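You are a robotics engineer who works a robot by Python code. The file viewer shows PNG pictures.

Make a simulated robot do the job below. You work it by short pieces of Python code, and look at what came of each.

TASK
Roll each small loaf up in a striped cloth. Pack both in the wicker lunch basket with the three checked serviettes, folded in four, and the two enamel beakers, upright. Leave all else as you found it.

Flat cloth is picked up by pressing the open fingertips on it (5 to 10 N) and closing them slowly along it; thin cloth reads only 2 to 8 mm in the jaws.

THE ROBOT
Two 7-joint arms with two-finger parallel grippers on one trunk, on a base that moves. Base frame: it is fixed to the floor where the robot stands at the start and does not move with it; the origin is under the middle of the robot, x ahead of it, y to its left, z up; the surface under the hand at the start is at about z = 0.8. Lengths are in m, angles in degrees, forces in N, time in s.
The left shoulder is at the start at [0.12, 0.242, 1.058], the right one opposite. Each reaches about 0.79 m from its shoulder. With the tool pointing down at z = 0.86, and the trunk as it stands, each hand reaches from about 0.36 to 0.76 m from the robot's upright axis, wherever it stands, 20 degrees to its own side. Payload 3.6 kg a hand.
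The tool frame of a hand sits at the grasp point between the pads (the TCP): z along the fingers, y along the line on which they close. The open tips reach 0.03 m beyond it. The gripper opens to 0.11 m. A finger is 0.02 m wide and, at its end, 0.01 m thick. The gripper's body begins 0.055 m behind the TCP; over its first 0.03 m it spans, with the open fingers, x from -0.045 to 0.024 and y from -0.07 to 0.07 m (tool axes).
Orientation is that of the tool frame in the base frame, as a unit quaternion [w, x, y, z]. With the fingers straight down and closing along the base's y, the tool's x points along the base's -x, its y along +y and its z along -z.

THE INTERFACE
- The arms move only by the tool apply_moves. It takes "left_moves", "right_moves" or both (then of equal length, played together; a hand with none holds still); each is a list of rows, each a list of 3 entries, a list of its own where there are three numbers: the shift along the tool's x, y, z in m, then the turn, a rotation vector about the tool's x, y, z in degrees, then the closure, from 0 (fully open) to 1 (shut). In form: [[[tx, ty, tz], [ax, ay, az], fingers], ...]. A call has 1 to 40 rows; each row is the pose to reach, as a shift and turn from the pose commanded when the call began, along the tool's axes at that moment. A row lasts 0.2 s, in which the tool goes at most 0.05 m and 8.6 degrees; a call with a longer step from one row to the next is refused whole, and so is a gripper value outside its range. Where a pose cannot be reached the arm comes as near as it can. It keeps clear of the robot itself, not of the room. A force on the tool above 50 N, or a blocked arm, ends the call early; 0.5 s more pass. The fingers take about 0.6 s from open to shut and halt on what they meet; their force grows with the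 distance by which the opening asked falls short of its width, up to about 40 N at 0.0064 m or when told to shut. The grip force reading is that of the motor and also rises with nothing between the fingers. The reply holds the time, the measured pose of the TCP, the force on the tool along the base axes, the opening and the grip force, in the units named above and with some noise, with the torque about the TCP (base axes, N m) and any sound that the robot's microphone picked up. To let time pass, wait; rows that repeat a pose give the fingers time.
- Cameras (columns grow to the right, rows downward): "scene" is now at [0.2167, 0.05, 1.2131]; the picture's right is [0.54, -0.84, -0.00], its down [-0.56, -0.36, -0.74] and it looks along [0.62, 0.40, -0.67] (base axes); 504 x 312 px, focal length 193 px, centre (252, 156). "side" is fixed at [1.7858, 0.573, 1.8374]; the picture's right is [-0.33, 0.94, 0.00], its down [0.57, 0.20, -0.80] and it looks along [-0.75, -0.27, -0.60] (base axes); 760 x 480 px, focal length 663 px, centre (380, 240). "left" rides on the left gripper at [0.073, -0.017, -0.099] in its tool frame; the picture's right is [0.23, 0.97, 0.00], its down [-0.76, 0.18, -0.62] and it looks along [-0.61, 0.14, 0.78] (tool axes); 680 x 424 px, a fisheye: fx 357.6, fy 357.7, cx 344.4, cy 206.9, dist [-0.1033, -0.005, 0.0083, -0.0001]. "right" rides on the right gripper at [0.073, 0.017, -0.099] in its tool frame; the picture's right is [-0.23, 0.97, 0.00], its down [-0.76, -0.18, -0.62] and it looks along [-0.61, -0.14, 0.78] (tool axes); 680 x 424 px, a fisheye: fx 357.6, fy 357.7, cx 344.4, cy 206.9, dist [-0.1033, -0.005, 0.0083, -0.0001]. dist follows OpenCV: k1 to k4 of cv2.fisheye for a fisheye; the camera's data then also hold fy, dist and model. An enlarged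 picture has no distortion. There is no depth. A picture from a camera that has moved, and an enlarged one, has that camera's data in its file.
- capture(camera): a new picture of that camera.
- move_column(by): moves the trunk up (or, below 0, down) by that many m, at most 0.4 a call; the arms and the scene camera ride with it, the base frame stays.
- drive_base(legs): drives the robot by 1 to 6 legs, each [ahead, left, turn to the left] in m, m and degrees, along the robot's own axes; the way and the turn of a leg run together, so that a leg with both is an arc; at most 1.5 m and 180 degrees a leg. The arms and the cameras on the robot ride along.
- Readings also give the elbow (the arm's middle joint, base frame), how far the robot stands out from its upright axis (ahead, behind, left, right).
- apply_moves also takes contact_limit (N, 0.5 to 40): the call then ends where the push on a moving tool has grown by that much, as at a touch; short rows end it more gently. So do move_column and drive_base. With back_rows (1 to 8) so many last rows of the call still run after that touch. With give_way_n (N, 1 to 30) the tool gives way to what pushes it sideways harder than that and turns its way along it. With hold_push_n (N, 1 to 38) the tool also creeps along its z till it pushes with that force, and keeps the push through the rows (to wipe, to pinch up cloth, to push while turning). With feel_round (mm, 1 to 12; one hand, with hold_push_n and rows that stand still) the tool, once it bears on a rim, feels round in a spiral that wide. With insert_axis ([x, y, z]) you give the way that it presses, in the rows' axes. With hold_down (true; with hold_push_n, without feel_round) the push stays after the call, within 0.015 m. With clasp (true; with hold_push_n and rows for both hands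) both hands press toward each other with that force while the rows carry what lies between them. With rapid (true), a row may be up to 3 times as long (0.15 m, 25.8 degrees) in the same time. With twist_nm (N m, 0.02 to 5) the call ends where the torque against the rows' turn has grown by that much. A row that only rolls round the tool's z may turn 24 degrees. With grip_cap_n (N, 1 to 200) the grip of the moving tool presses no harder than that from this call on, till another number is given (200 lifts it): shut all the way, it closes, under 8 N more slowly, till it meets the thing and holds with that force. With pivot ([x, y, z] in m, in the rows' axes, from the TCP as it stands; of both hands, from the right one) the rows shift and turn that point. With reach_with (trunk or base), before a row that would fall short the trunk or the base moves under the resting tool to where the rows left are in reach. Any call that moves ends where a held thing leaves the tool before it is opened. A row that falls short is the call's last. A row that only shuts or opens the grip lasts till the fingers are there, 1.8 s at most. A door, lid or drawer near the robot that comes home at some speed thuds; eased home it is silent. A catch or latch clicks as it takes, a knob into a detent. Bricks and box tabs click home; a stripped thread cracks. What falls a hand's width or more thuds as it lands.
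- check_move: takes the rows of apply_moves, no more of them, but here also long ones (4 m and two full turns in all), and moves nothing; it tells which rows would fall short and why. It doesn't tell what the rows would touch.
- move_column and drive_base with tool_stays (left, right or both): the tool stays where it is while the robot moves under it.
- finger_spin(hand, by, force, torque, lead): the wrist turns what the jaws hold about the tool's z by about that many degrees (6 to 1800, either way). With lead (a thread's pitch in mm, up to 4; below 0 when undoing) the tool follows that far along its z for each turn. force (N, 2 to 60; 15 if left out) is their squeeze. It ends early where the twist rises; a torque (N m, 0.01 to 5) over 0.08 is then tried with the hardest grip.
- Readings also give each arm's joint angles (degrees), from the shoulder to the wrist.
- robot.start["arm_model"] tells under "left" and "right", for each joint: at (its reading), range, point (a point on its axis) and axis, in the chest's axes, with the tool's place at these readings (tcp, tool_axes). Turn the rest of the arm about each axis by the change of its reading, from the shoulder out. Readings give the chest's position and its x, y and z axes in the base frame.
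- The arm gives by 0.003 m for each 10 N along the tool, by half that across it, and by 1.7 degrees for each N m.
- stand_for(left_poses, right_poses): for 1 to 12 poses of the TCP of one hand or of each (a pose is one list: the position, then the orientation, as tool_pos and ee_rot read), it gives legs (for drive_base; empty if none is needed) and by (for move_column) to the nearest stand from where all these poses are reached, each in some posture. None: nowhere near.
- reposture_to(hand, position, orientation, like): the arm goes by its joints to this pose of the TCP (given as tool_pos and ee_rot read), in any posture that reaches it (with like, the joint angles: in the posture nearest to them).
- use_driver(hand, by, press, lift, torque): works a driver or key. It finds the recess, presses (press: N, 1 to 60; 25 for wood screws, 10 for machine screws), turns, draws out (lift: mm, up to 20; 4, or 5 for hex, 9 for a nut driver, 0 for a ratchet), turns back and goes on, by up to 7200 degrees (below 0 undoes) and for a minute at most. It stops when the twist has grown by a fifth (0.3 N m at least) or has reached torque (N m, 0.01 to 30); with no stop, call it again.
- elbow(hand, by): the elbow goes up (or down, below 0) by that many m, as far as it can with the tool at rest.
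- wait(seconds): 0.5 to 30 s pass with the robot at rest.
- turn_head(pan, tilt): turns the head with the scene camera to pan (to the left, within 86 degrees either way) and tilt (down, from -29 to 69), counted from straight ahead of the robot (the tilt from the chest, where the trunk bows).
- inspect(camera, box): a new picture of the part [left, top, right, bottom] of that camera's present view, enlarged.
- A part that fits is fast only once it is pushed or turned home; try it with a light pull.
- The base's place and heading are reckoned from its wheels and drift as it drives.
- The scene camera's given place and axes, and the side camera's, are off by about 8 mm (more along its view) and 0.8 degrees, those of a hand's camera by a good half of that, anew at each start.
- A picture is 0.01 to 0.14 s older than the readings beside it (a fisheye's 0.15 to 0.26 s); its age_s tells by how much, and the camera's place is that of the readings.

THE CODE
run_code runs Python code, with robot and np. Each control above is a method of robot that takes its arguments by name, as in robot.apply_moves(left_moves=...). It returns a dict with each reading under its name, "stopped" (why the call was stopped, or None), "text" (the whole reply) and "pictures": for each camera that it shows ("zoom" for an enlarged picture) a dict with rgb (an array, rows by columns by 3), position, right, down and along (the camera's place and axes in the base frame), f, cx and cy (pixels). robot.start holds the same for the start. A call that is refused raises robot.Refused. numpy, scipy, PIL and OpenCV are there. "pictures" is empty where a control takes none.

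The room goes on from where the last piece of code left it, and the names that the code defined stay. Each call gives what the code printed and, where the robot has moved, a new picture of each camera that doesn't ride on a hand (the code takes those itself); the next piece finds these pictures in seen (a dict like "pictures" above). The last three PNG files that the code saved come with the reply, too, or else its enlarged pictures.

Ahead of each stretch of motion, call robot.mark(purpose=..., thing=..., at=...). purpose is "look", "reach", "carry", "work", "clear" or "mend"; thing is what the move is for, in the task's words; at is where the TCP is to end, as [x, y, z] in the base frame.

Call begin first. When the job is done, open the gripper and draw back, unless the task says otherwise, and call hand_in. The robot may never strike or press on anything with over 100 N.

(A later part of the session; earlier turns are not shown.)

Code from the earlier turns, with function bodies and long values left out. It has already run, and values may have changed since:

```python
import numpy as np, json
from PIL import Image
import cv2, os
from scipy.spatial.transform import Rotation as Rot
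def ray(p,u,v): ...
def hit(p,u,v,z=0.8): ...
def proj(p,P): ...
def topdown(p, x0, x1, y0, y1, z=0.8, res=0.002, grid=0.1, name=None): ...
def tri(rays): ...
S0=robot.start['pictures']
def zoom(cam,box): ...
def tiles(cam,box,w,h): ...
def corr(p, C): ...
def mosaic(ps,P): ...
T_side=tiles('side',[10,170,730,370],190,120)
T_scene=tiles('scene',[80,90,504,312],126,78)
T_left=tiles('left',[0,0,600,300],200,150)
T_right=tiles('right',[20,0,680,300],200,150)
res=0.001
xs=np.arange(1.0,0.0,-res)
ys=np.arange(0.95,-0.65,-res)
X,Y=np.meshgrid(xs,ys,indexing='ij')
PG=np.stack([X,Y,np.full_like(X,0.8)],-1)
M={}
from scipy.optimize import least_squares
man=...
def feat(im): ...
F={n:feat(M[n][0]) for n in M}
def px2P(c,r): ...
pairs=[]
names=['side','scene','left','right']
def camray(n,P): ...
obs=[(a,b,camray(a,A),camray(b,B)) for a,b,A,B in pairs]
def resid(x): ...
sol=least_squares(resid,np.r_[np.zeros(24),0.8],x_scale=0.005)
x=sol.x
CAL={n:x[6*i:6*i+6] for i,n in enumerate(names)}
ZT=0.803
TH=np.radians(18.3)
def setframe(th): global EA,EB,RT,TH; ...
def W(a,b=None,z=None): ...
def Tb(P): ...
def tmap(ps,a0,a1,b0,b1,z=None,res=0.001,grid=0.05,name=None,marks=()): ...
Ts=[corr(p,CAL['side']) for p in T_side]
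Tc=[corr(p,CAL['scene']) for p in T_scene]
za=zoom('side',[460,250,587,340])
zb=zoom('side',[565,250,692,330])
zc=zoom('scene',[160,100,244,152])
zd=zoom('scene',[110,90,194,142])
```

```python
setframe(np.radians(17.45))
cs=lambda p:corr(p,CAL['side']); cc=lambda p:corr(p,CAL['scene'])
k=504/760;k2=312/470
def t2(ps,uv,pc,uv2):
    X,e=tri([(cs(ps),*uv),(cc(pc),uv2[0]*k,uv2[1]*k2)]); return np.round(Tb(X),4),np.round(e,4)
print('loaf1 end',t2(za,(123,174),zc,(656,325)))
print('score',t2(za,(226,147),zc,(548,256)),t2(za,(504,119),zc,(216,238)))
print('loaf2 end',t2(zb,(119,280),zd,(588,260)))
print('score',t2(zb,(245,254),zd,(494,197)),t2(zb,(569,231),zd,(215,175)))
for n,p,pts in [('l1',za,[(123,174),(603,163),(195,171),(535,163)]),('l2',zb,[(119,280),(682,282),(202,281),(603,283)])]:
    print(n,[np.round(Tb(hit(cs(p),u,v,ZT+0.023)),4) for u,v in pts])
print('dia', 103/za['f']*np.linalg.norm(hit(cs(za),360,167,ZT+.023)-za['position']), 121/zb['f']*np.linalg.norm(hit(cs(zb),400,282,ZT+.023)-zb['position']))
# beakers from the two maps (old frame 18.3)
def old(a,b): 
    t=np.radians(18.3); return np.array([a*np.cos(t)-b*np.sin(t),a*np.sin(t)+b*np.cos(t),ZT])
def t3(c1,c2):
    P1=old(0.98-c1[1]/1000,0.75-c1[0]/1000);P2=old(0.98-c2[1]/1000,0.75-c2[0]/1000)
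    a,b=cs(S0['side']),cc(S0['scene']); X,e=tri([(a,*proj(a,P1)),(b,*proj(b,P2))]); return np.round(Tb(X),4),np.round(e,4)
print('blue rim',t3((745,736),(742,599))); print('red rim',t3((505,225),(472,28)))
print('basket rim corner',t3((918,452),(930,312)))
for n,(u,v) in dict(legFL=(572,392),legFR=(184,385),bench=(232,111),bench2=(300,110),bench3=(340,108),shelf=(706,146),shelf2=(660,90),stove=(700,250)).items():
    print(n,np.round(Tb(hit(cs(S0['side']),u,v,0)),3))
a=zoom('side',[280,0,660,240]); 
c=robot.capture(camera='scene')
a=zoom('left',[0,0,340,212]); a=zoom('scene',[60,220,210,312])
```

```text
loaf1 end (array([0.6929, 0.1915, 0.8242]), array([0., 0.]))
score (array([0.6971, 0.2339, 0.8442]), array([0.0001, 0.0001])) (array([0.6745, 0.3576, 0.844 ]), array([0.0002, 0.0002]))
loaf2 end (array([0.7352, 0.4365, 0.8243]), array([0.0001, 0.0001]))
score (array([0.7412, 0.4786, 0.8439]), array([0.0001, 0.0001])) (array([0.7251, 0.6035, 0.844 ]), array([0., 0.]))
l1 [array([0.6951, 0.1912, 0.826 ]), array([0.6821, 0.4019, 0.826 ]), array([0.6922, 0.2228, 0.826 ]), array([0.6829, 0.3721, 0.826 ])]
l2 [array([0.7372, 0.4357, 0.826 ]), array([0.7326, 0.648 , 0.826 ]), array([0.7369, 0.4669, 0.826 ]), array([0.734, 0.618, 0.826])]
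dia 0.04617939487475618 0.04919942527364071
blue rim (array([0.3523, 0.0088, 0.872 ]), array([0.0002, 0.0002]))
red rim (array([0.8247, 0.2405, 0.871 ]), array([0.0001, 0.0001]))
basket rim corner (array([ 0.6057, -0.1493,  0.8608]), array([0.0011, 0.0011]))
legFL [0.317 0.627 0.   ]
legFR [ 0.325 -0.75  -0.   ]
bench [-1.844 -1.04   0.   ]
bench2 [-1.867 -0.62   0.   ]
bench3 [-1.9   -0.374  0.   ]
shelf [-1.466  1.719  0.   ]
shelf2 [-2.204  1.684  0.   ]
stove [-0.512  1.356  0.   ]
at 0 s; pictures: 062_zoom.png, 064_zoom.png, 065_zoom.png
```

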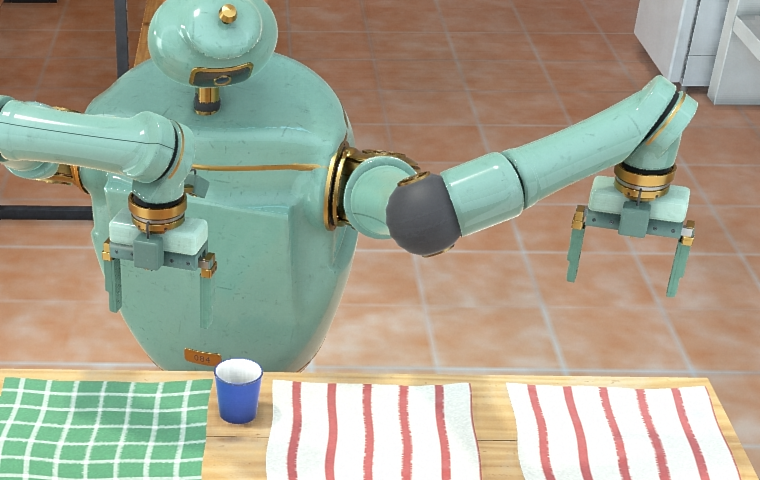

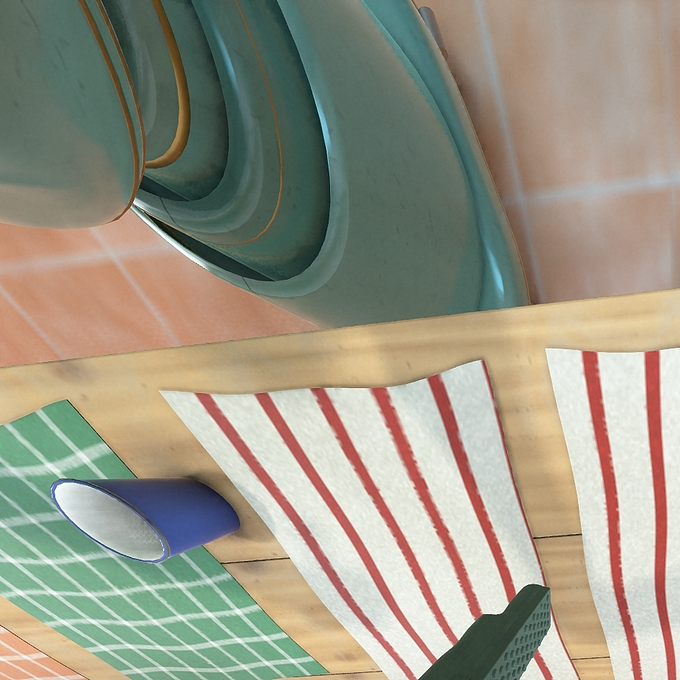

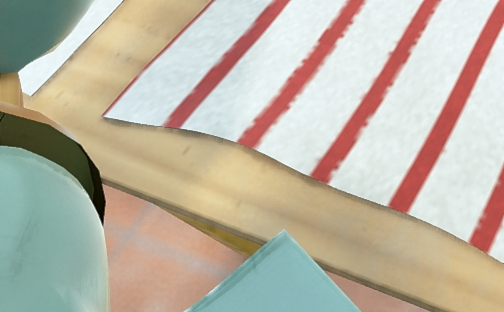

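```python
cl=lambda p:corr(p,CAL['left']); cr=lambda p:corr(p,CAL['right'])
zL=robot.inspect(camera='left',box=[0,0,340,212])['pictures']['zoom']
for z in (0.05,0.2,0.3): print(z,[np.round(hit(cl(zL),u,v,z)[:2],3) for u,v in [(420,0),(470,120),(505,210),(528,300),(330,325),(200,265)]])
# loaf section: tangent lines in the (a,z) plane
def line(p,u,v):
    d=Tb(ray(p,u,v));o=Tb(p['position']); return o[[0,2]],d[[0,2]]/np.linalg.norm(d[[0,2]])
c0=np.array([0.7345,0.8243])
for p,u,v in [(cs(zb),400,221),(cs(zb),400,342),(cc(zd),370*k,178*k2),(cc(zd),370*k,283*k2)]:
    o,d=line(p,u,v); print(np.round(d,2), np.cross(np.r_[d,0],np.r_[c0-o,0])[2])
AM=robot.start['arm_model']
def fk(h,q,full=False):
    m=AM[h]; R=np.eye(3);t=np.zeros(3); pts=[];ax=[]
    for i in range(7):
        a=np.array(m['axis'][i]);a=a/np.linalg.norm(a);p=np.array(m['point'][i])
        pts.append(R@p+t);ax.append(R@a)
        Ri=Rot.from_rotvec(a*np.radians(q[i]-m['at'][i])).as_matrix()
        t=t+R@(p-Ri@p);R=R@Ri
    P=R@np.array(m['tcp'])+t;Rt=R@Rot.from_matrix(np.array(m['tool_axes']).T).as_matrix()
    return (P,Rt,np.array(pts),np.array(ax)) if full else (P,Rt)
def q2R(q): return Rot.from_quat([q[1],q[2],q[3],q[0]]).as_matrix()
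def R2q(R): x,y,z,w=Rot.from_matrix(R).as_quat(); return [float(w),float(x),float(y),float(z)]
st=robot.start; CP=np.array(st['chest position']);CR=np.array(st['chest axes']).T
for h in ('left','right'):
    P,R=fk(h,st[h+'_joint angles']); print(CP+CR@P, st[h+'_tool_pos'], np.round(CR@R,2))
RD=np.diag([-1.,1,-1])
def ori(yaw=0,fwd=0,side=0):
    # table-frame orientation: yaw of hand, then fingers tilted forward(+a)/left(+b)
    return RT@Rot.from_euler('x',side,degrees=True).as_matrix()@Rot.from_euler('y',-fwd,degrees=True).as_matrix()@Rot.from_euler('z',yaw,degrees=True).as_matrix()@RD
def pose(a,b,z,**k): return list(map(float,W(a,b,z)))+R2q(ori(**k))
r=robot.stand_for(left_poses=[pose(0.735,0.542,0.845,yaw=-90)],right_poses=[pose(0.688,0.297,0.845,yaw=90)]); print(r['text'])
r=robot.stand_for(left_poses=[pose(0.29,0.6,0.83),pose(0.65,0.52,0.87),pose(0.29,0.27,0.83)],right_poses=[pose(0.29,0.44,0.83),pose(0.65,0.19,0.87),pose(0.29,0.11,0.83)]); print(r['text'])
```

```text
0.05 [array([-0.283,  0.027]), array([-0.188,  0.091]), array([-0.099,  0.146]), array([0.018, 0.187]), array([ 0.169, -0.28 ]), array([ 0.132, -0.522])]
0.2 [array([-0.223,  0.099]), array([-0.141,  0.155]), array([-0.064,  0.202]), array([0.037, 0.237]), array([ 0.167, -0.166]), array([ 0.136, -0.376])]
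0.3 [array([-0.183,  0.147]), array([-0.11 ,  0.197]), array([-0.041,  0.24 ]), array([0.05 , 0.271]), array([ 0.166, -0.09 ]), array([ 0.138, -0.278])]
[-0.76 -0.66] 0.023724317042092546
[-0.74 -0.68] -0.022029823941574156
[ 0.82 -0.57] -0.01972302187251479
[ 0.78 -0.62] 0.024195745266677116
[0.23025978 0.5806558  1.06290556] [0.2309, 0.5809, 1.0625] [[-1. -0. -0.]
 [-0.  1. -0.]
 [ 0. -0. -1.]]
[0.44049206 0.04424158 1.03353815] [0.4412, 0.0444, 1.033] [[-1. -0. -0.]
 [-0.  1.  0.]
 [ 0.  0. -1.]]
legs: [[0.9, 0.525, 0.0]]
by: 0.1
legs: None
by: None
at 0 s; pictures: scene, side, 066_zoom.png
```

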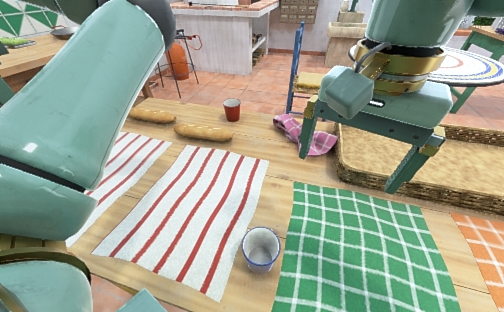

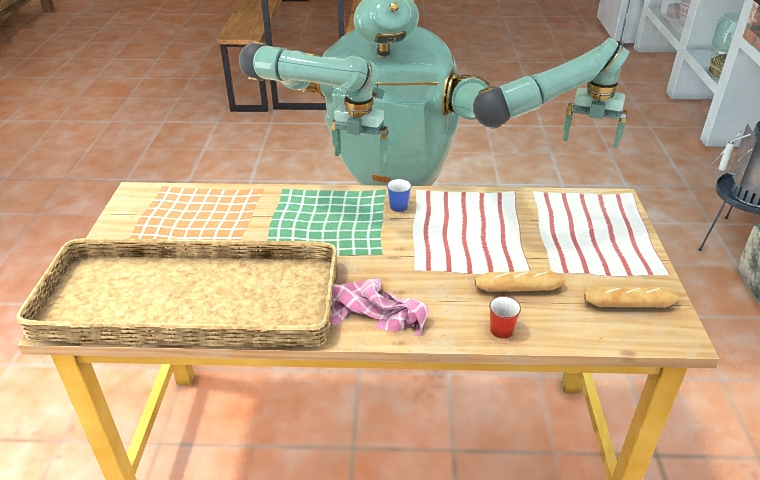

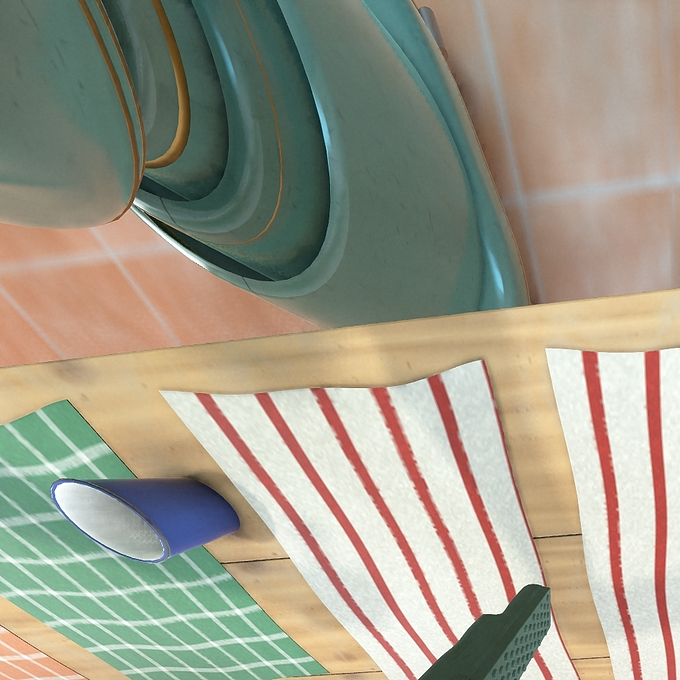

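```python
from scipy.spatial.transform import Slerp
from scipy.interpolate import PchipInterpolator
LAST=dict(robot.start)
def cur(h): return np.array(LAST[h+'_tool_pos'],float),q2R(LAST[h+'_ee_rot'])
def row(P0,R0,P,R,c): return [[float(v) for v in R0.T@(P-P0)],[float(v) for v in np.degrees(Rot.from_matrix(R0.T@R).as_rotvec())],float(c)]
def emu(stand,P,R):
    # world pose as it would lie relative to the robot at stand (table a,b,heading) -> same relative pose at the present stand
    x,y,hd=LAST['robot x, y, heading']; o=W(stand[0],stand[1],0)
    Rz=Rot.from_euler('z',np.radians(hd)-(TH+np.radians(stand[2]))).as_matrix()
    return Rz@(P-o)+np.array([x,y,0]),Rz@R
def chk(h,poses,stand=None):
    P0,R0=cur(h); rows=[]
    for p,R in poses:
        P=W(p)
        if stand is not None: P,R=emu(stand,P,R)
        rows.append(row(P0,R0,P,R,0))
    r=robot.check_move(**{h+'_moves':rows}); return r['text']
def ik(h,P,R,q0,stand=None,wq=0.002):
    if stand is not None: P,R=emu(stand,P,R)
    CP=np.array(LAST['chest position']);CR=np.array(LAST['chest axes']).T
    p=CR.T@(P-CP);Rr=CR.T@R; lim=np.array(AM[h]['range'])
    q0=np.clip(q0,lim[:,0]+1,lim[:,1]-1)
    def f(q):
        a,b=fk(h,q); return np.r_[(a-p)*1000,np.degrees(Rot.from_matrix(b@Rr.T).as_rotvec())*3,(q-q0)*wq]
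    s=least_squares(f,q0,bounds=(lim[:,0],lim[:,1]),max_nfev=60)
    el=CP+CR@fk(h,s.x,True)[2][3]
    return s.x,np.linalg.norm(s.fun[:6]),el
for stand in [(0.0,0.27,0),(0.02,0.27,0),(-0.06,0.38,0)]:
  for yaw in (90,-90):
    for fw in (0,15):
        print(stand,yaw,fw,'L',chk('left',[((0.55,0.55,1.0),ori(yaw/2)),((0.735,0.542,0.92),ori(yaw,fw)),((0.735,0.542,0.842),ori(yaw,fw))],stand))
        print(stand,yaw,fw,'R',chk('right',[((0.55,0.25,1.0),ori(yaw/2)),((0.688,0.297,0.92),ori(yaw,fw)),((0.688,0.297,0.842),ori(yaw,fw))],stand))
```

```text
(0.0, 0.27, 0) 90 0 L left hand would fall short: row 2, 3 (row 2: joint 2, 7 at its end (1 is at the shoulder); short by 0.167 m and 37.0 degrees; the last pose is in reach with the trunk moved by -0.05 m; with reach_with the robot looks for a place from which the rows are in reach)
(0.0, 0.27, 0) 90 0 R right hand would fall short: row 1, 2, 3 (row 1: joint 7 at its end (1 is at the shoulder); short by 0.043 m and 14.0 degrees; the last pose is in reach with the trunk moved by -0.1 m; with reach_with the robot looks for a place from which the rows are in reach)
(0.0, 0.27, 0) 90 15 L left hand would fall short: row 2, 3 (row 2: joint 2, 7 at its end (1 is at the shoulder); short by 0.164 m and 39.0 degrees; another posture of the arm reaches the last pose; with reach_with the robot looks for a place from which the rows are in reach)
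(0.0, 0.27, 0) 90 15 R right hand would fall short: row 1, 2, 3 (row 1: joint 7 at its end (1 is at the shoulder); short by 0.043 m and 14.0 degrees; another posture of the arm reaches the last pose; with reach_with the robot looks for a place from which the rows are in reach)
(0.0, 0.27, 0) -90 0 L left hand would fall short: row 2, 3 (row 2: the arm is stretched; short by 0.019 m and 4.0 degrees; the last pose is in reach with the trunk moved by -0.05 m; with reach_with the robot looks for a place from which the rows are in reach)
(0.0, 0.27, 0) -90 0 R right hand would fall short: row 2, 3 (row 2: joint 2 at its end (1 is at the shoulder); short by 0.035 m and 10.0 degrees; the last pose is in reach with the trunk moved by -0.1 m; with reach_with the robot looks for a place from which the rows are in reach)
(0.0, 0.27, 0) -90 15 L every row is in reach
(0.0, 0.27, 0) -90 15 R every row is in reach
(0.02, 0.27, 0) 90 0 L left hand would fall short: row 1, 2, 3 (row 1: joint 2, 3 at its end (1 is at the shoulder); short by 0.01 m and 1.0 degrees; another posture of the arm reaches the last pose; with reach_with the robot looks for a place from which the rows are in reach)
(0.02, 0.27, 0) 90 0 R right hand would fall short: row 1, 2, 3 (row 1: joint 7 at its end (1 is at the shoulder); short by 0.031 m and 12.0 degrees; the last pose is in reach with the trunk moved by -0.05 m; with reach_with the robot looks for a place from which the rows are in reach)
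(0.02, 0.27, 0) 90 15 L left hand would fall short: row 1, 2, 3 (row 1: joint 2, 3 at its end (1 is at the shoulder); short by 0.01 m and 1.0 degrees; another posture of the arm reaches the last pose; with reach_with the robot looks for a place from which the rows are in reach)
(0.02, 0.27, 0) 90 15 R right hand would fall short: row 1, 2, 3 (row 1: joint 7 at its end (1 is at the shoulder); short by 0.031 m and 12.0 degrees; another posture of the arm reaches the last pose; with reach_with the robot looks for a place from which the rows are in reach)
(0.02, 0.27, 0) -90 0 L left hand would fall short: row 1 (row 1: joint 2, 3 at its end (1 is at the shoulder); short by 0.01 m and 1.0 degrees; another posture of the arm reaches the last pose; with reach_with the robot looks for a place from which the rows are in reach)
(0.02, 0.27, 0) -90 0 R right hand would fall short: row 2, 3 (row 2: the arm is stretched; short by 0.013 m and 3.0 degrees; the last pose is in reach with the trunk moved by -0.05 m; with reach_with the robot looks for a place from which the rows are in reach)
(0.02, 0.27, 0) -90 15 L left hand would fall short: row 1 (row 1: joint 2, 3 at its end (1 is at the shoulder); short by 0.01 m and 1.0 degrees; another posture of the arm reaches the last pose; with reach_with the robot looks for a place from which the rows are in reach)
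(0.02, 0.27, 0) -90 15 R every row is in reach
(-0.06, 0.38, 0) 90 0 L left hand would fall short: row 1, 2, 3 (row 1: joint 1, 2, 3 at its end (1 is at the shoulder); short by 0.173 m and 13.0 degrees; no clear posture reaches the last pose from here; it does with the base 0.1 m ahead and 0.0 to the left and the trunk moved by -0.15; with reach_with the robot looks for a place from which the rows are in reach)
(-0.06, 0.38, 0) 90 0 R right hand would fall short: row 1, 2, 3 (row 1: joint 7 at its end (1 is at the shoulder); short by 0.112 m and 20.0 degrees; the last pose is in reach with the trunk moved by -0.15 m; with reach_with the robot looks for a place from which the rows are in reach)
(-0.06, 0.38, 0) 90 15 L left hand would fall short: row 1, 2, 3 (row 1: joint 1, 2, 3 at its end (1 is at the shoulder); short by 0.173 m and 13.0 degrees; the last pose is in reach with the trunk moved by -0.1 m; with reach_with the robot looks for a place from which the rows are in reach)
(-0.06, 0.38, 0) 90 15 R right hand would fall short: row 1, 2, 3 (row 1: joint 7 at its end (1 is at the shoulder); short by 0.112 m and 20.0 degrees; another posture of the arm reaches the last pose; with reach_with the robot looks for a place from which the rows are in reach)
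(-0.06, 0.38, 0) -90 0 L left hand would fall short: row 1, 2, 3 (row 1: joint 1, 2, 3 at its end (1 is at the shoulder); short by 0.173 m and 13.0 degrees; no clear posture reaches the last pose from here; it does with the base 0.1 m ahead and 0.0 to the left and the trunk moved by -0.15; with reach_with the robot looks for a place from which the rows are in reach)
(-0.06, 0.38, 0) -90 0 R right hand would fall short: row 2, 3 (row 2: the arm is stretched; short by 0.057 m and 16.0 degrees; the last pose is in reach with the trunk moved by -0.15 m; with reach_with the robot looks for a place from which the rows are in reach)
(-0.06, 0.38, 0) -90 15 L left hand would fall short: row 1, 2, 3 (row 1: joint 1, 2, 3 at its end (1 is at the shoulder); short by 0.173 m and 13.0 degrees; the last pose is in reach with the trunk moved by -0.1 m; with reach_with the robot looks for a place from which the rows are in reach)
(-0.06, 0.38, 0) -90 15 R every row is in reach
at 0 s; pictures: scene, side
```

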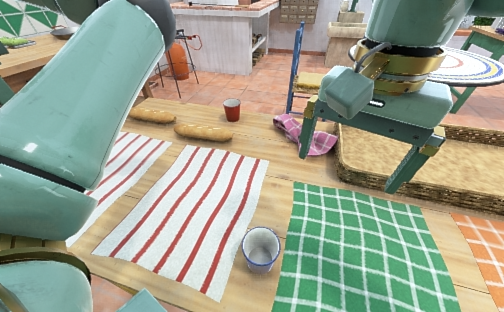

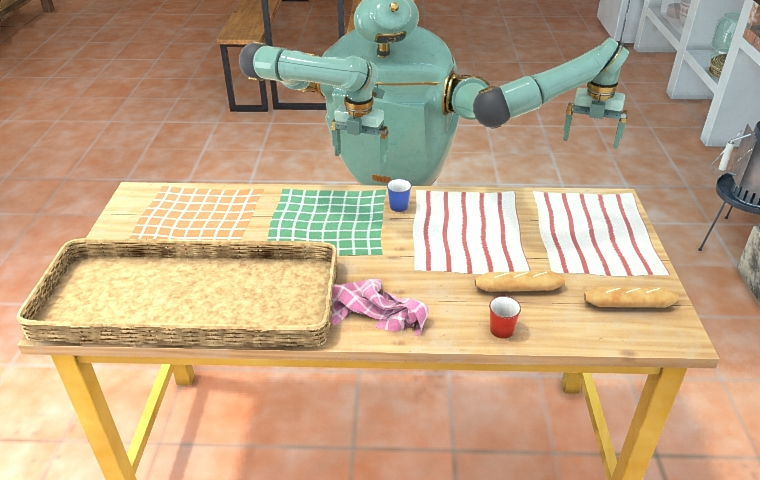

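```python
def rod(a,t):
    K=np.array([[0,-a[2],a[1]],[a[2],0,-a[0]],[-a[1],a[0],0]]); return np.eye(3)+np.sin(t)*K+(1-np.cos(t))*K@K
MD={h:dict(a=[np.array(v)/np.linalg.norm(v) for v in AM[h]['axis']],p=[np.array(v) for v in AM[h]['point']],at=np.array(AM[h]['at']),tcp=np.array(AM[h]['tcp']),Rt=Rot.from_matrix(np.array(AM[h]['tool_axes']).T).as_matrix(),lim=np.array(AM[h]['range'])) for h in AM if h in('left','right')}
def fk(h,q,full=False):
    m=MD[h];R=np.eye(3);t=np.zeros(3);pts=[];ax=[];d=np.radians(np.asarray(q)-m['at'])
    for i in range(7):
        a=m['a'][i];p=m['p'][i];pts.append(R@p+t);ax.append(R@a);Ri=rod(a,d[i]);t=t+R@(p-Ri@p);R=R@Ri
    P=R@m['tcp']+t;Rt=R@m['Rt']
    return (P,Rt,np.array(pts),np.array(ax)) if full else (P,Rt)
def ikc(h,p,Rr,q0,it=40,center=0.0):
    lim=MD[h]['lim'];q=np.array(q0,float);mid=lim.mean(1);hw=(lim[:,1]-lim[:,0])/2
    for n in range(it):
        P,R,pts,ax=fk(h,q,True);E=Rr@R.T
        w=Rot.from_matrix(E).as_rotvec();e=np.r_[p-P,0.2*w]
        if np.linalg.norm(e)<2e-4 and (center==0 or n>it-10): break
        J=np.vstack([np.cross(ax,P-pts).T,0.2*ax.T]); 
        free=np.ones(7)
        for _ in range(2):
            Jf=J*free; Ji=Jf.T@np.linalg.inv(Jf@Jf.T+1e-4*np.eye(6)); dq=Ji@e
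            if center: dq=dq-center*(np.eye(7)-Ji@Jf)@(((q-mid)/hw)**7*free)
            dq=np.degrees(dq); dq*=min(1,20/max(1e-9,abs(dq).max()))
            bad=((q+dq<lim[:,0])|(q+dq>lim[:,1]))&(free>0)&((q<=lim[:,0]+1e-6)|(q>=lim[:,1]-1e-6))
            if not bad.any(): break
            free[bad]=0
        q=np.clip(q+dq,lim[:,0],lim[:,1])
    P,R=fk(h,q); return q,np.linalg.norm(np.r_[p-P,0.2*Rot.from_matrix(Rr@R.T).as_rotvec()])
def tochest(P,R,stand=None):
    if stand is not None: P,R=emu(stand,P,R)
    CP=np.array(LAST['chest position']);CR=np.array(LAST['chest axes']).T
    return CR.T@(P-CP),CR.T@R
def sols(h,p,R,stand=None,n=40):
    pc,Rc=tochest(W(p),R,stand);lim=MD[h]['lim'];out=[];rng=np.random.default_rng(0)
    CP=np.array(LAST['chest position']);CR=np.array(LAST['chest axes']).T
    for i in range(n):
        q,e=ikc(h,pc,Rc,rng.uniform(lim[:,0],lim[:,1]),it=60,center=0.5)
        if e<2e-3 and not any(abs(q-o[0]).max()<25 for o in out): out.append((q,CP+CR@fk(h,q,True)[2][3]))
    return out
for h,b in (('left',0.1),('right',-0.1)):
    for a in (0.39,0.55,0.70):
        print(h,a)
        for q,el in sols(h,(a,b,0.833),ori(0),(0,0,0)): print('   ',np.round(q),np.round(el,2))
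```

```text
left 0.39
    [ 115.   31. -107.  129. -118.   90. -110.] [0.4  0.38 1.09]
    [ 111.   32. -102.  129.  116.  -96.  126.] [0.4  0.38 1.08]
left 0.55
    [ 115.   24. -109.   93. -108.   89. -140.] [0.41 0.34 1.1 ]
    [ 102.   26.  -90.   93.  120. -106.  100.] [0.41 0.35 1.04]
left 0.7
    [ 93. -18.  24.  21. 112. 119. 148.] [0.42 0.16 1.02]
    [ 102.  -21.   88.   15.  -56. -105.   39.] [0.42 0.16 1.04]
    [100. -23.  75.  19.  69. 108. 149.] [0.42 0.15 1.04]
    [  97.   -5.  -56.   21.   92. -114.   60.] [0.43 0.19 1.02]
    [ 103.   -6.  -95.   16. -119.  104.  169.] [0.43 0.18 1.04]
    [  99.  -21.   64.   17.  -30. -110.   41.] [0.42 0.15 1.03]
right 0.39
    [ 115.   32. -107.  130. -118.   90. -110.] [ 0.4  -0.38  1.09]
    [ 111.   33. -102.  130.  116.  -96.  126.] [ 0.4  -0.39  1.08]
right 0.55
    [ 115.   24. -109.   93. -108.   89. -140.] [ 0.41 -0.34  1.1 ]
    [ 102.   26.  -91.   93.  120. -106.  101.] [ 0.41 -0.35  1.04]
right 0.7
    [ 92. -18.  23.  23. 112. 120. 147.] [ 0.42 -0.16  1.01]
    [ 103.  -23.   91.   19.  -58. -105.   37.] [ 0.42 -0.15  1.04]
    [100. -23.  73.  21.  70. 109. 148.] [ 0.42 -0.15  1.03]
    [  97.   -4.  -57.   23.   93. -114.   61.] [ 0.43 -0.19  1.02]
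    [ 103.   -4.  -93.   19. -121.  105.  171.] [ 0.43 -0.19  1.04]
    [  98.  -22.   61.   20.  -27. -112.   41.] [ 0.42 -0.15  1.03]
at 0 s; pictures: none, as the robot has not moved
```

```python
def chk2(h,seq):
    P0,R0=cur(h); rows=[]
    for stand,p,R in seq:
        P=W(p)
        if stand is not None: P,R=emu(stand,P,R)
        rows.append(row(P0,R0,P,R,0))
    return robot.check_move(**{h+'_moves':rows})['text']
def track(h,seq,q=None,show=True):
    q=np.array(LAST[h+'_joint angles'] if q is None else q,float); p0,R0=fk(h,q)
    CP=np.array(LAST['chest position']);CR=np.array(LAST['chest axes']).T
    for stand,p,R in seq:
        p1,R1=tochest(W(p),R,stand); sl=Slerp([0,1],Rot.from_matrix([R0,R1])); em=0
        for s in np.linspace(0,1,9)[1:]:
            q,e=ikc(h,p0+(p1-p0)*s,sl(s).as_matrix(),q,it=20,center=0.3); em=max(em,e)
        p0,R0=p1,R1
        if show: print('  ',np.round(p,2),np.round(q),'err %.3f'%em,'elbow',np.round(CP+CR@fk(h,q,True)[2][3],2))
    return q
s1=(0,0.24,0); s2=(-0.09,0.36,0)
Ls=[(s1,(0.5,0.75,1.0),ori(-45)),(s1,(0.72,0.56,0.92),ori(-90,15)),(s1,(0.735,0.542,0.84),ori(-90,15)),(s2,(0.56,0.58,0.92),ori(-90,15)),(s2,(0.41,0.52,0.84),ori(-90,15)),(s2,(0.29,0.6,0.9),ori(-150)),(s2,(0.29,0.6,0.833),ori(-180)),(s2,(0.45,0.6,0.85),ori(-180,-20)),(s2,(0.29,0.27,0.9),ori(-180)),(s2,(0.29,0.27,0.833),ori(-180)),(s2,(0.45,0.27,0.85),ori(-180,-20)),(s2,(0.37,0.52,0.88),ori(-180,20)),(s2,(0.66,0.52,0.88),ori(-180,20))]
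Rs=[(s1,(0.55,0.27,1.0),ori(-45)),(s1,(0.68,0.29,0.92),ori(-90,15,15)),(s1,(0.688,0.297,0.84),ori(-90,15,15)),(s2,(0.56,0.3,0.92),ori(-90,15,15)),(s2,(0.41,0.19,0.84),ori(-90,15,15)),(s2,(0.29,0.44,0.9),ori(-150)),(s2,(0.29,0.44,0.833),ori(-180)),(s2,(0.45,0.44,0.85),ori(-180,-20)),(s2,(0.29,0.11,0.9),ori(-180)),(s2,(0.29,0.11,0.833),ori(-180)),(s2,(0.45,0.11,0.85),ori(-180,-20)),(s2,(0.37,0.19,0.88),ori(-180,20)),(s2,(0.66,0.19,0.88),ori(-180,20))]
track('left',Ls);print(chk2('left',Ls));track('right',Rs);print(chk2('right',Rs))
```

```text
[0.5  0.75 1.  ] [127.  -7.  93.  84.  32. 112.  21.] err 0.000 elbow [0.41 0.23 1.17]
   [0.72 0.56 0.92] [115. -18. 100.  54.  60.  92.  26.] err 0.000 elbow [0.42 0.17 1.1 ]
   [0.74 0.54 0.84] [101. -17.  84.  47.  77.  91.  32.] err 0.000 elbow [0.43 0.18 1.03]
   [0.56 0.58 0.92] [ 76. -23.  25.  84.  74. 157.  -1.] err 0.000 elbow [0.39 0.13 0.93]
   [0.41 0.52 0.84] [ 34. -23.  -5. 124.  67. 164.  -5.] err 0.111 elbow [0.24 0.12 0.8 ]
   [0.29 0.6  0.9 ] [164. -23. 147. 138.  48.  60. -62.] err 0.214 elbow [0.3  0.13 1.29]
   [0.29 0.6  0.83] [ 149.  -23.  147.  137.   67.   58. -106.] err 0.057 elbow [0.35 0.13 1.24]
   [0.45 0.6  0.85] [136. -23. 147.  83.  13.  85. -50.] err 0.057 elbow [0.39 0.13 1.18]
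   [0.29 0.27 0.9 ] [ 153.  -23.  147.  144.   51.  104. -128.] err 0.315 elbow [0.34 0.13 1.26]
   [0.29 0.27 0.83] [ 139.  -23.  147.  144.   61.  106. -141.] err 0.316 elbow [0.38 0.13 1.2 ]
   [0.45 0.27 0.85] [102. -23.  87.   2.  51. 136. -17.] err 0.329 elbow [0.42 0.15 1.04]
   [0.37 0.52 0.88] [105. -17.  82.   2.  30. 149. -45.] err 0.228 elbow [0.43 0.18 1.06]
   [0.66 0.52 0.88] [106.  -9.  81.   2.  70.  89. -18.] err 0.202 elbow [0.43 0.22 1.06]
left hand would fall short: row 5, 6, 7, 8, 9, 10, 11, 12, 13 (row 5: joint 2, 6 at its end (1 is at the shoulder); short by 0.164 m and 0.0 degrees; another posture of the arm reaches the last pose; with reach_with the robot looks for a place from which the rows are in reach)
   [0.55 0.27 1.  ] [ 129.    2. -100.   69. -101.  110. -105.] err 0.000 elbow [ 0.41 -0.22  1.18]
   [0.68 0.29 0.92] [ 113.   -2.  -96.   50. -107.   82.  -60.] err 0.000 elbow [ 0.43 -0.2   1.09]
   [0.69 0.3  0.84] [ 105.   -5.  -98.   43. -108.   74.  -60.] err 0.000 elbow [ 0.43 -0.19  1.05]
   [0.56 0.3  0.92] [ 115.   22.  -97.   78. -108.   80.  -54.] err 0.000 elbow [ 0.42 -0.33  1.1 ]
   [0.41 0.19 0.84] [ 108.   54. -100.  123. -125.   75.  -36.] err 0.000 elbow [ 0.33 -0.48  1.06]
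   [0.29 0.44 0.9 ] [ 121.   -2.  -96.  104. -106.   96.   45.] err 0.000 elbow [ 0.42 -0.2   1.13]
   [0.29 0.44 0.83] [ 114.   -3. -103.  104. -112.   90.   79.] err 0.000 elbow [ 0.43 -0.2   1.09]
   [0.45 0.44 0.85] [ 108.  -15. -102.   40. -102.  116.   14.] err 0.000 elbow [ 0.41 -0.14  1.06]
   [0.29 0.11 0.9 ] [ 121.   66.  -99.  139. -117.  107.   38.] err 0.000 elbow [ 0.27 -0.52  1.09]
   [0.29 0.11 0.83] [ 108.   66. -101.  139. -127.  101.   42.] err 0.000 elbow [ 0.27 -0.52  1.06]
   [0.45 0.11 0.85] [ 113.   40. -107.   83. -108.  115.    3.] err 0.000 elbow [ 0.38 -0.42  1.08]
   [0.37 0.19 0.88] [ 122.   47. -107.  135. -134.   93.   62.] err 0.000 elbow [ 0.35 -0.45  1.11]
   [0.66 0.19 0.88] [ 111.   15. -103.   48. -113.   80.   11.] err 0.000 elbow [ 0.43 -0.3   1.08]
right hand would fall short: row 7, 8, 9, 10, 11, 12, 13 (row 7: joint 7 at its end (1 is at the shoulder); short by 0.022 m and 106.0 degrees; another posture of the arm reaches the last pose; with reach_with the robot looks for a place from which the rows are in reach)
at 0 s; pictures: scene, side
```

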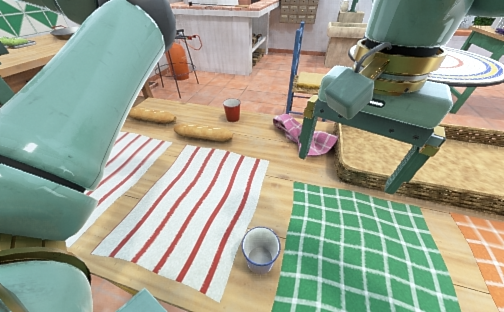

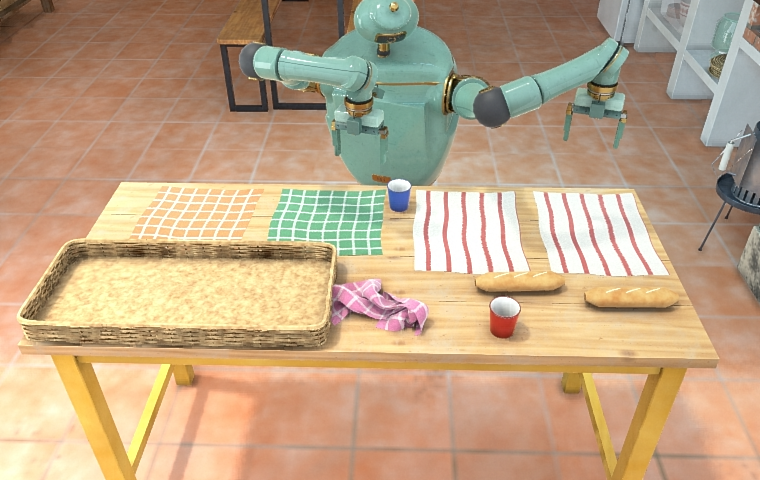

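```python
OR=np.eye(3);OT=np.zeros(3)   # odometry frame = OR*world+OT
RT0=RT.copy();TH0=TH
def W(a,b=None,z=None):
    v=np.asarray(a,float) if b is None else np.array([a,b,z],float); return v@RT.T+OT
def Tb(P): return (np.asarray(P,float)-OT)@RT
def setodo(th,t):
    global OR,OT
    OR=Rot.from_euler('z',th).as_matrix();OT=np.array([t[0],t[1],0.]);setframe(TH0+th)
def cs(p):
    q=dict(corr(p,CAL['side'])); q['position']=OR@q['position']+OT
    for k_ in('right','down','along'): q[k_]=OR@q[k_]
    return q
def upd(r):
    for k_,v in r.items():
        if k_ not in('pictures',): LAST[k_]=v
    return r
def brief(r=None):
    r=r or LAST; s='t %.1f stopped %s'%(r['t'],r['stopped'])
    for h in('left','right'):
        P,R=cur(h); s+='\n %s %s z->%s x->%s F%s w %.4f g %.1f q%s'%(h,np.round(Tb(P),4),np.round(RT.T@R[:,2],2),np.round(RT.T@R[:,0],2),np.round(RT.T@np.array(LAST[h+'_contact_force']),1),LAST[h+'_gripper_width'],LAST[h+'_grasp_force'],np.round(LAST[h+'_joint angles']).astype(int))
    print(s)
def stand():
    x,y,hd=LAST['robot x, y, heading']; p=Tb([x,y,0]); return np.array([p[0],p[1],hd-np.degrees(TH)])
def leg(a,b,hd=0):
    x,y,h0=LAST['robot x, y, heading']; D=(W(a,b,0)-np.array([x,y,0]))[:2]; th=TH+np.radians(hd)-np.radians(h0)
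    an=np.radians(h0)+th/2; Rm=np.array([[np.cos(an),np.sin(an)],[-np.sin(an),np.cos(an)]])
    v=Rm@D/np.sinc(th/2/np.pi); return [float(v[0]),float(v[1]),float(np.degrees(th))]
def mark(purpose,thing,p): robot.mark(purpose=purpose,thing=thing,at=[float(v) for v in W(p)])
REF=[corr(p,CAL['side']) for p in T_side]
mark('reach','small loaves',(0.735,0.542,0.84))
print(leg(0.012,0.24))
r=upd(robot.drive_base(legs=[leg(0.012,0.24)])); print(r['text']); print(stand())
r=upd(robot.turn_head(pan=0,tilt=40)); brief()
```

```text
[-0.0270036767768524, 0.24049004498492338, 17.55]
t: 2.1
left_tool_pos: [-0.0114, 0.8562, 1.0631]
left_ee_rot: [-0.002, -0.149, 0.989, -0.002]
left_contact_force: [-0.2, -0.4, -0.6]
left_wrist_torque: [0.05, -0.03, 0.0]
left_gripper_width: 0.11
left_grasp_force: 0.0
left_joint angles: [125.7, 16.4, 62.2, 106.3, 16.5, 132.1, 1.1]
left_elbow: [0.207, 0.6872, 1.1692]
right_tool_pos: [0.347, 0.4048, 1.0334]
right_ee_rot: [-0.003, -0.15, 0.989, 0.001]
right_contact_force: [0.1, -0.3, 0.2]
right_wrist_torque: [0.02, 0.01, 0.0]
right_gripper_width: 0.11
right_grasp_force: 0.2
right_joint angles: [133.3, 5.4, -90.0, 91.5, -99.1, 111.7, -130.0]
right_elbow: [0.39, 0.119, 1.2011]
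trunk travel left (down, up): [-0.177, 0.586]
robot x, y, heading: [-0.062, 0.2312, 17.1]
stands out: [0.5, 0.3, 0.65, 0.31]
chest position: [0.0343, 0.2629, 1.0637]
chest axes: [[0.918, 0.2817, -0.2793], [-0.2932, 0.956, 0.0005], [0.2671, 0.0814, 0.9602]]
head pan, tilt: [32.9, 42.0]
[ 0.01018403  0.2391521  -0.35      ]
t 3.5 stopped None
 left [0.2463 0.8206 1.0626] z->[-0. -0. -1.] x->[-1.    0.01  0.  ] F[-0.2  0.3 -0.4] w 0.1100 g 0.1 q[126  16  62 106  16 132   1]
 right [0.4525 0.2824 1.0332] z->[-0.01  0.   -1.  ] x->[-1.    0.    0.01] F[-0.2  0.1 -0.1] w 0.1100 g 0.1 q[ 133    5  -90   92  -99  112 -130]
at 4 s; pictures: scene, side
```

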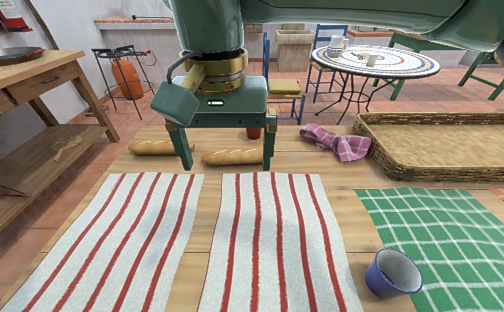

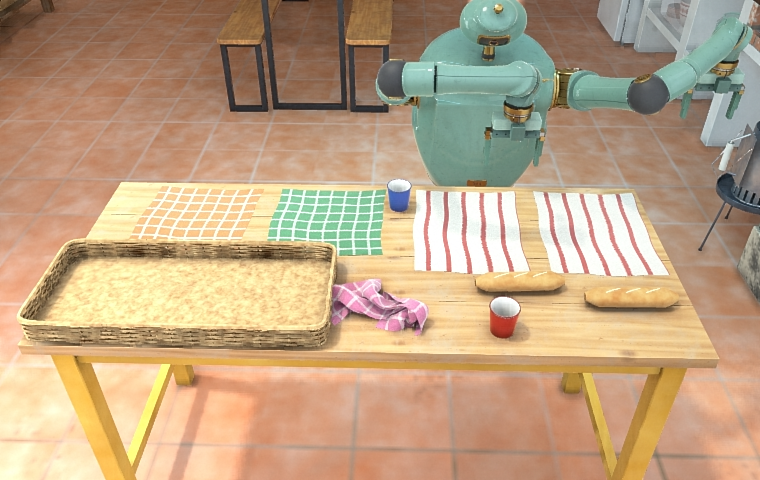

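```python
CORR={'side':cs,'scene':cc,'left':cl,'right':cr}
SIZE={'side':(760,480),'scene':(504,312),'left':(680,424),'right':(680,424)}
def cap(cam): return CORR[cam](robot.capture(camera=cam)['pictures'][cam])
def shots(cam,a0,a1,b0,b1,z=None,zf=4):
    z=ZT if z is None else z
    p=cap(cam); A,B=np.meshgrid(np.linspace(a0,a1,15),np.linspace(b0,b1,15))
    uv=proj(p,W(np.stack([A,B,np.full_like(A,z)],-1))).reshape(-1,2); uv=uv[uv[:,0]>-5e3]; Wd,H=SIZE[cam]
    l,t=np.clip(uv.min(0)-4,0,[Wd,H]);r,b=np.clip(uv.max(0)+4,0,[Wd,H]); w,h=Wd//zf,H//zf
    l=min(l,Wd-w);t=min(t,H-h)
    return [CORR[cam](q) for q in tiles(cam,[l,t,r,b],w,h)]
def match(ia,ib,s=25,h=20,thr=0.85):
    Fa,Fb=feat(ia),feat(ib); out=[]
    pts=cv2.goodFeaturesToTrack(Fa,1500,0.01,14,blockSize=9)[:,0].astype(int)
    for c,r in pts:
        if min(c,r)<h+s or c>Fa.shape[1]-h-s-1 or r>Fa.shape[0]-h-s-1: continue
        m=cv2.matchTemplate(Fb[r-h-s:r+h+s+1,c-h-s:c+h+s+1],Fa[r-h:r+h+1,c-h:c+h+1],cv2.TM_CCOEFF_NORMED)
        j,k_=np.unravel_index(m.argmax(),m.shape)
        if m.max()<thr or min(j,k_)==0 or max(j,k_)==2*s: continue
        cx=2*m[j,k_]-m[j,k_-1]-m[j,k_+1]; cy=2*m[j,k_]-m[j-1,k_]-m[j+1,k_]
        if min(cx,cy)<0.008: continue
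        out.append((c,r,c+k_-s+(m[j,k_+1]-m[j,k_-1])/2/cx,r+j-s+(m[j+1,k_]-m[j-1,k_])/2/cy))
    return np.array(out)
def register(b0,b1,cam='scene',apply=True,a0=0.2,a1=0.95):
    A=tmap(shots('side',a0,a1,b0,b1),a0,a1,b0,b1,grid=0); B=tmap(shots(cam,a0,a1,b0,b1,zf=3),a0,a1,b0,b1,grid=0)
    m=match(A,B); f=lambda uv:W(np.stack([a1-uv[:,1]*1e-3,b1-uv[:,0]*1e-3,0*uv[:,0]],1))[:,:2]
    Pa,Pb=f(m[:,:2]),f(m[:,2:]); Mx,inl=cv2.estimateAffinePartial2D(Pa*1000,Pb*1000,ransacReprojThreshold=2.0); inl=inl[:,0]>0
    th=np.arctan2(Mx[1,0],Mx[0,0]); R2=np.array([[np.cos(th),-np.sin(th)],[np.sin(th),np.cos(th)]]); t=Pb[inl].mean(0)-R2@Pa[inl].mean(0)
    print(cam,'n',len(m),'inl',inl.sum(),'rot %.2f'%np.degrees(th),'scale %.4f'%np.hypot(Mx[0,0],Mx[1,0]),'shift(table)',np.round(RT[:2,:2].T@(Pb[inl]-Pa[inl]).mean(0),4),'spread',np.round(Pa[inl].std(0),2))
    if apply: setodo(TH-TH0+th,R2@OT[:2]+t)
    return A,B
A,B=register(-0.35,0.72)
A,B=register(-0.1,0.72,'right',apply=False)
A,B=register(0.0,0.72,'left',apply=False)
print(stand())
pl=cap('left'); Image.fromarray(pl['rgb']).save('l.png')
z=zoom('side',[440,330,700,480]); Image.fromarray(z['rgb']).save('under.png')
```

```text
scene n 162 inl 101 rot 0.14 scale 1.0004 shift(table) [ 0.0023 -0.0003] spread [0.09 0.21]
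right n 52 inl 35 rot -0.28 scale 1.0040 shift(table) [0.     0.0011] spread [0.16 0.21]
left n 62 inl 36 rot -0.13 scale 1.0052 shift(table) [ 0.0022 -0.0003] spread [0.2  0.14]
[ 0.00857611  0.24025675 -0.59279514]
at 4 s; pictures: l.png, under.png
```

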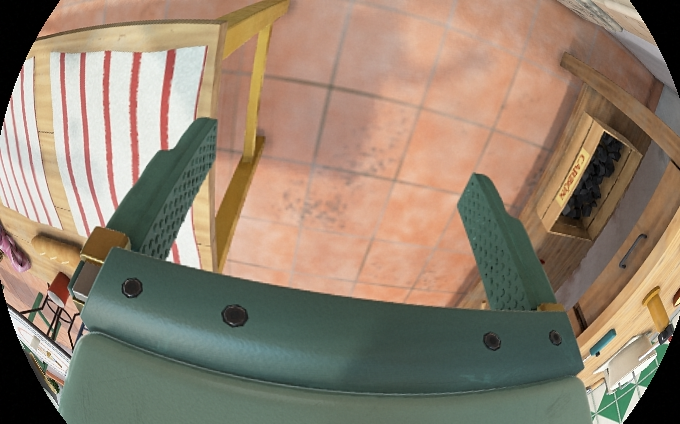

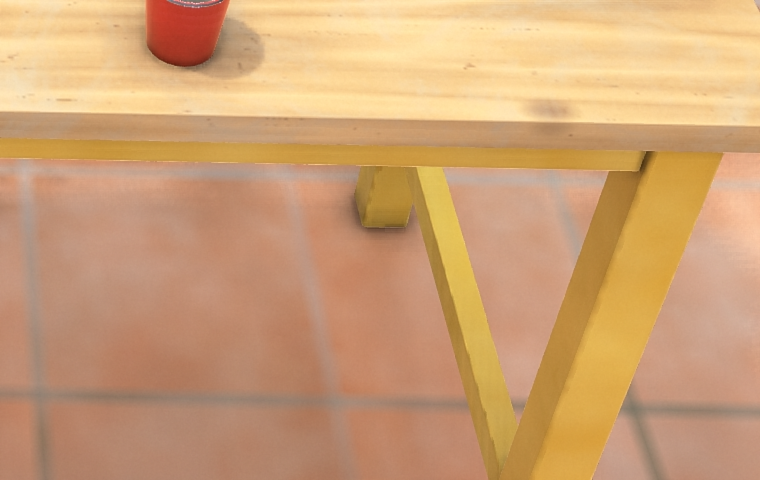

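```python
zL=cl(zoom('left',[0,0,400,260])); Image.fromarray(zL['rgb']).save('l.png')
zR=cr(zoom('right',[100,0,600,260])); Image.fromarray(zR['rgb']).save('r.png')
print({a:np.round(b,2) for a,b in zL.items() if a!='rgb'})
for q,el in sols('left',(0.72,0.542,0.93),ori(90,8)): print(np.round(q),np.round(el,2))
for q,el in sols('left',(0.733,0.542,0.843),ori(90,8)): print(np.round(q),np.round(el,2))
track('right',[(None,(0.67,0.29,0.93),ori(-92,8,15)),(None,(0.686,0.292,0.843),ori(-92,8,15))])
```

```text
{'position': array([-0.07,  0.82,  1.16]), 'right': array([-0.5 ,  0.86, -0.  ]), 'down': array([0.68, 0.39, 0.62]), 'along': array([ 0.54,  0.31, -0.78]), 'f': np.float64(277.7), 'cx': np.float64(595.5), 'cy': np.float64(595.5), 'age_s': np.float64(0.22)}
[ 123.  -15.  118.   50.   39.   92. -147.] [0.28 0.54 1.14]
[ 116.  -17.  100.   50.  -67. -101.   90.] [0.29 0.53 1.11]
[ 101.  -15.   62.   50.  -21. -124.  104.] [0.29 0.54 1.05]
[ 117.   30. -103.   50. -112.  100. -101.] [0.21 0.71 1.11]
[  89.   13.  -13.   50.  139.  148. -148.] [0.25 0.65 0.99]
[ 111.   30.  -87.   50.  122. -109.  145.] [0.21 0.71 1.08]
[ 110.  -13.  110.   43.   51.   87. -144.] [0.29 0.55 1.07]
[105. -14.  95.  43. -61. -94.  90.] [0.29 0.54 1.05]
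[  90.  -10.   50.   43.   -9. -116.  106.] [0.28 0.56 0.99]
[ 107.   27. -101.   43. -111.   91. -100.] [0.23 0.7  1.06]
[  84.   -0.   18.   43.  120.  126. -147.] [0.26 0.6  0.96]
[  83.    0.   17.   43.   30. -126.  123.] [0.26 0.6  0.96]
[ 100.   27.  -80.   43.  109. -100.  137.] [0.22 0.7  1.03]
   [0.67 0.29 0.93] [ 114.   -3.  -95.   47. -104.   89.  -64.] err 0.000 elbow [0.4  0.17 1.1 ]
   [0.69 0.29 0.84] [ 104.   -7.  -96.   37. -105.   82.  -68.] err 0.000 elbow [0.4  0.19 1.05]
at 4 s; pictures: l.png, r.png
```

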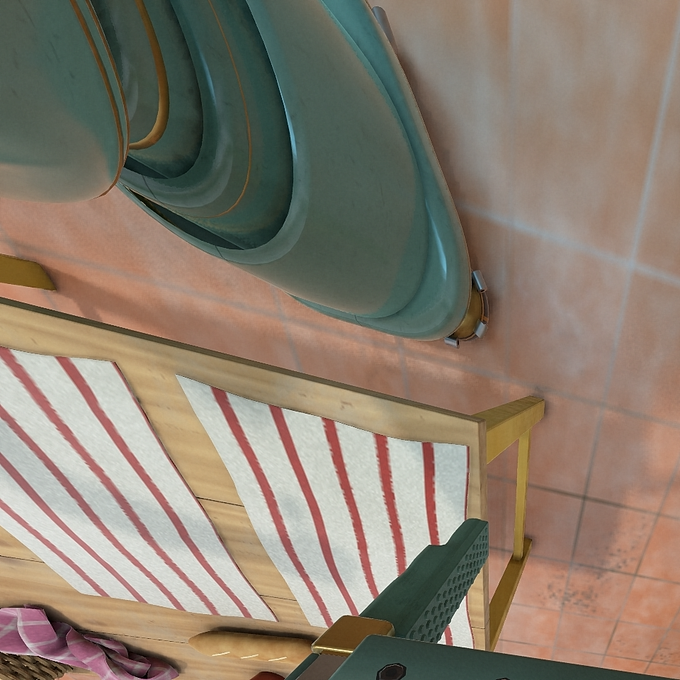

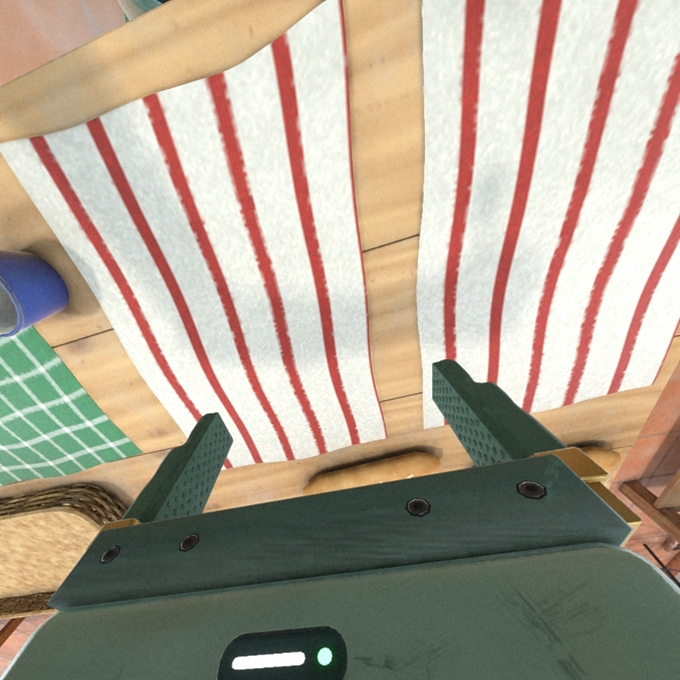

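```python
print('base corner',[np.round(Tb(hit(zL,u,v,0.08))-np.r_[stand()[:2],0],3) for u,v in [(455,346),(490,310),(400,340)]])
mark('reach','small loaf',(0.715,0.542,0.96))
r=upd(robot.reposture_to(hand='left',position=[float(v) for v in W(0.715,0.542,0.96)],orientation=R2q(ori(89,8)),like=[119,30,-102,50,-111,102,-101])); brief()
```

```text
base corner [array([0.191, 0.152, 0.08 ]), array([0.093, 0.252, 0.08 ]), array([ 0.212, -0.001,  0.08 ])]
t 11.1 stopped None
 left [0.7151 0.5416 0.9602] z->[ 0.14 -0.   -0.99] x->[-0.02 -1.   -0.  ] F[ 0.4 -0.2  0. ] w 0.1100 g 0.1 q[ 121   30 -104   51 -111  104 -104]
 right [0.4511 0.2828 1.0332] z->[-0.01  0.   -1.  ] x->[-1.    0.01  0.01] F[0. 0. 0.] w 0.1100 g 0.0 q[ 133    5  -90   92  -99  112 -130]
at 11 s; pictures: scene, side
```

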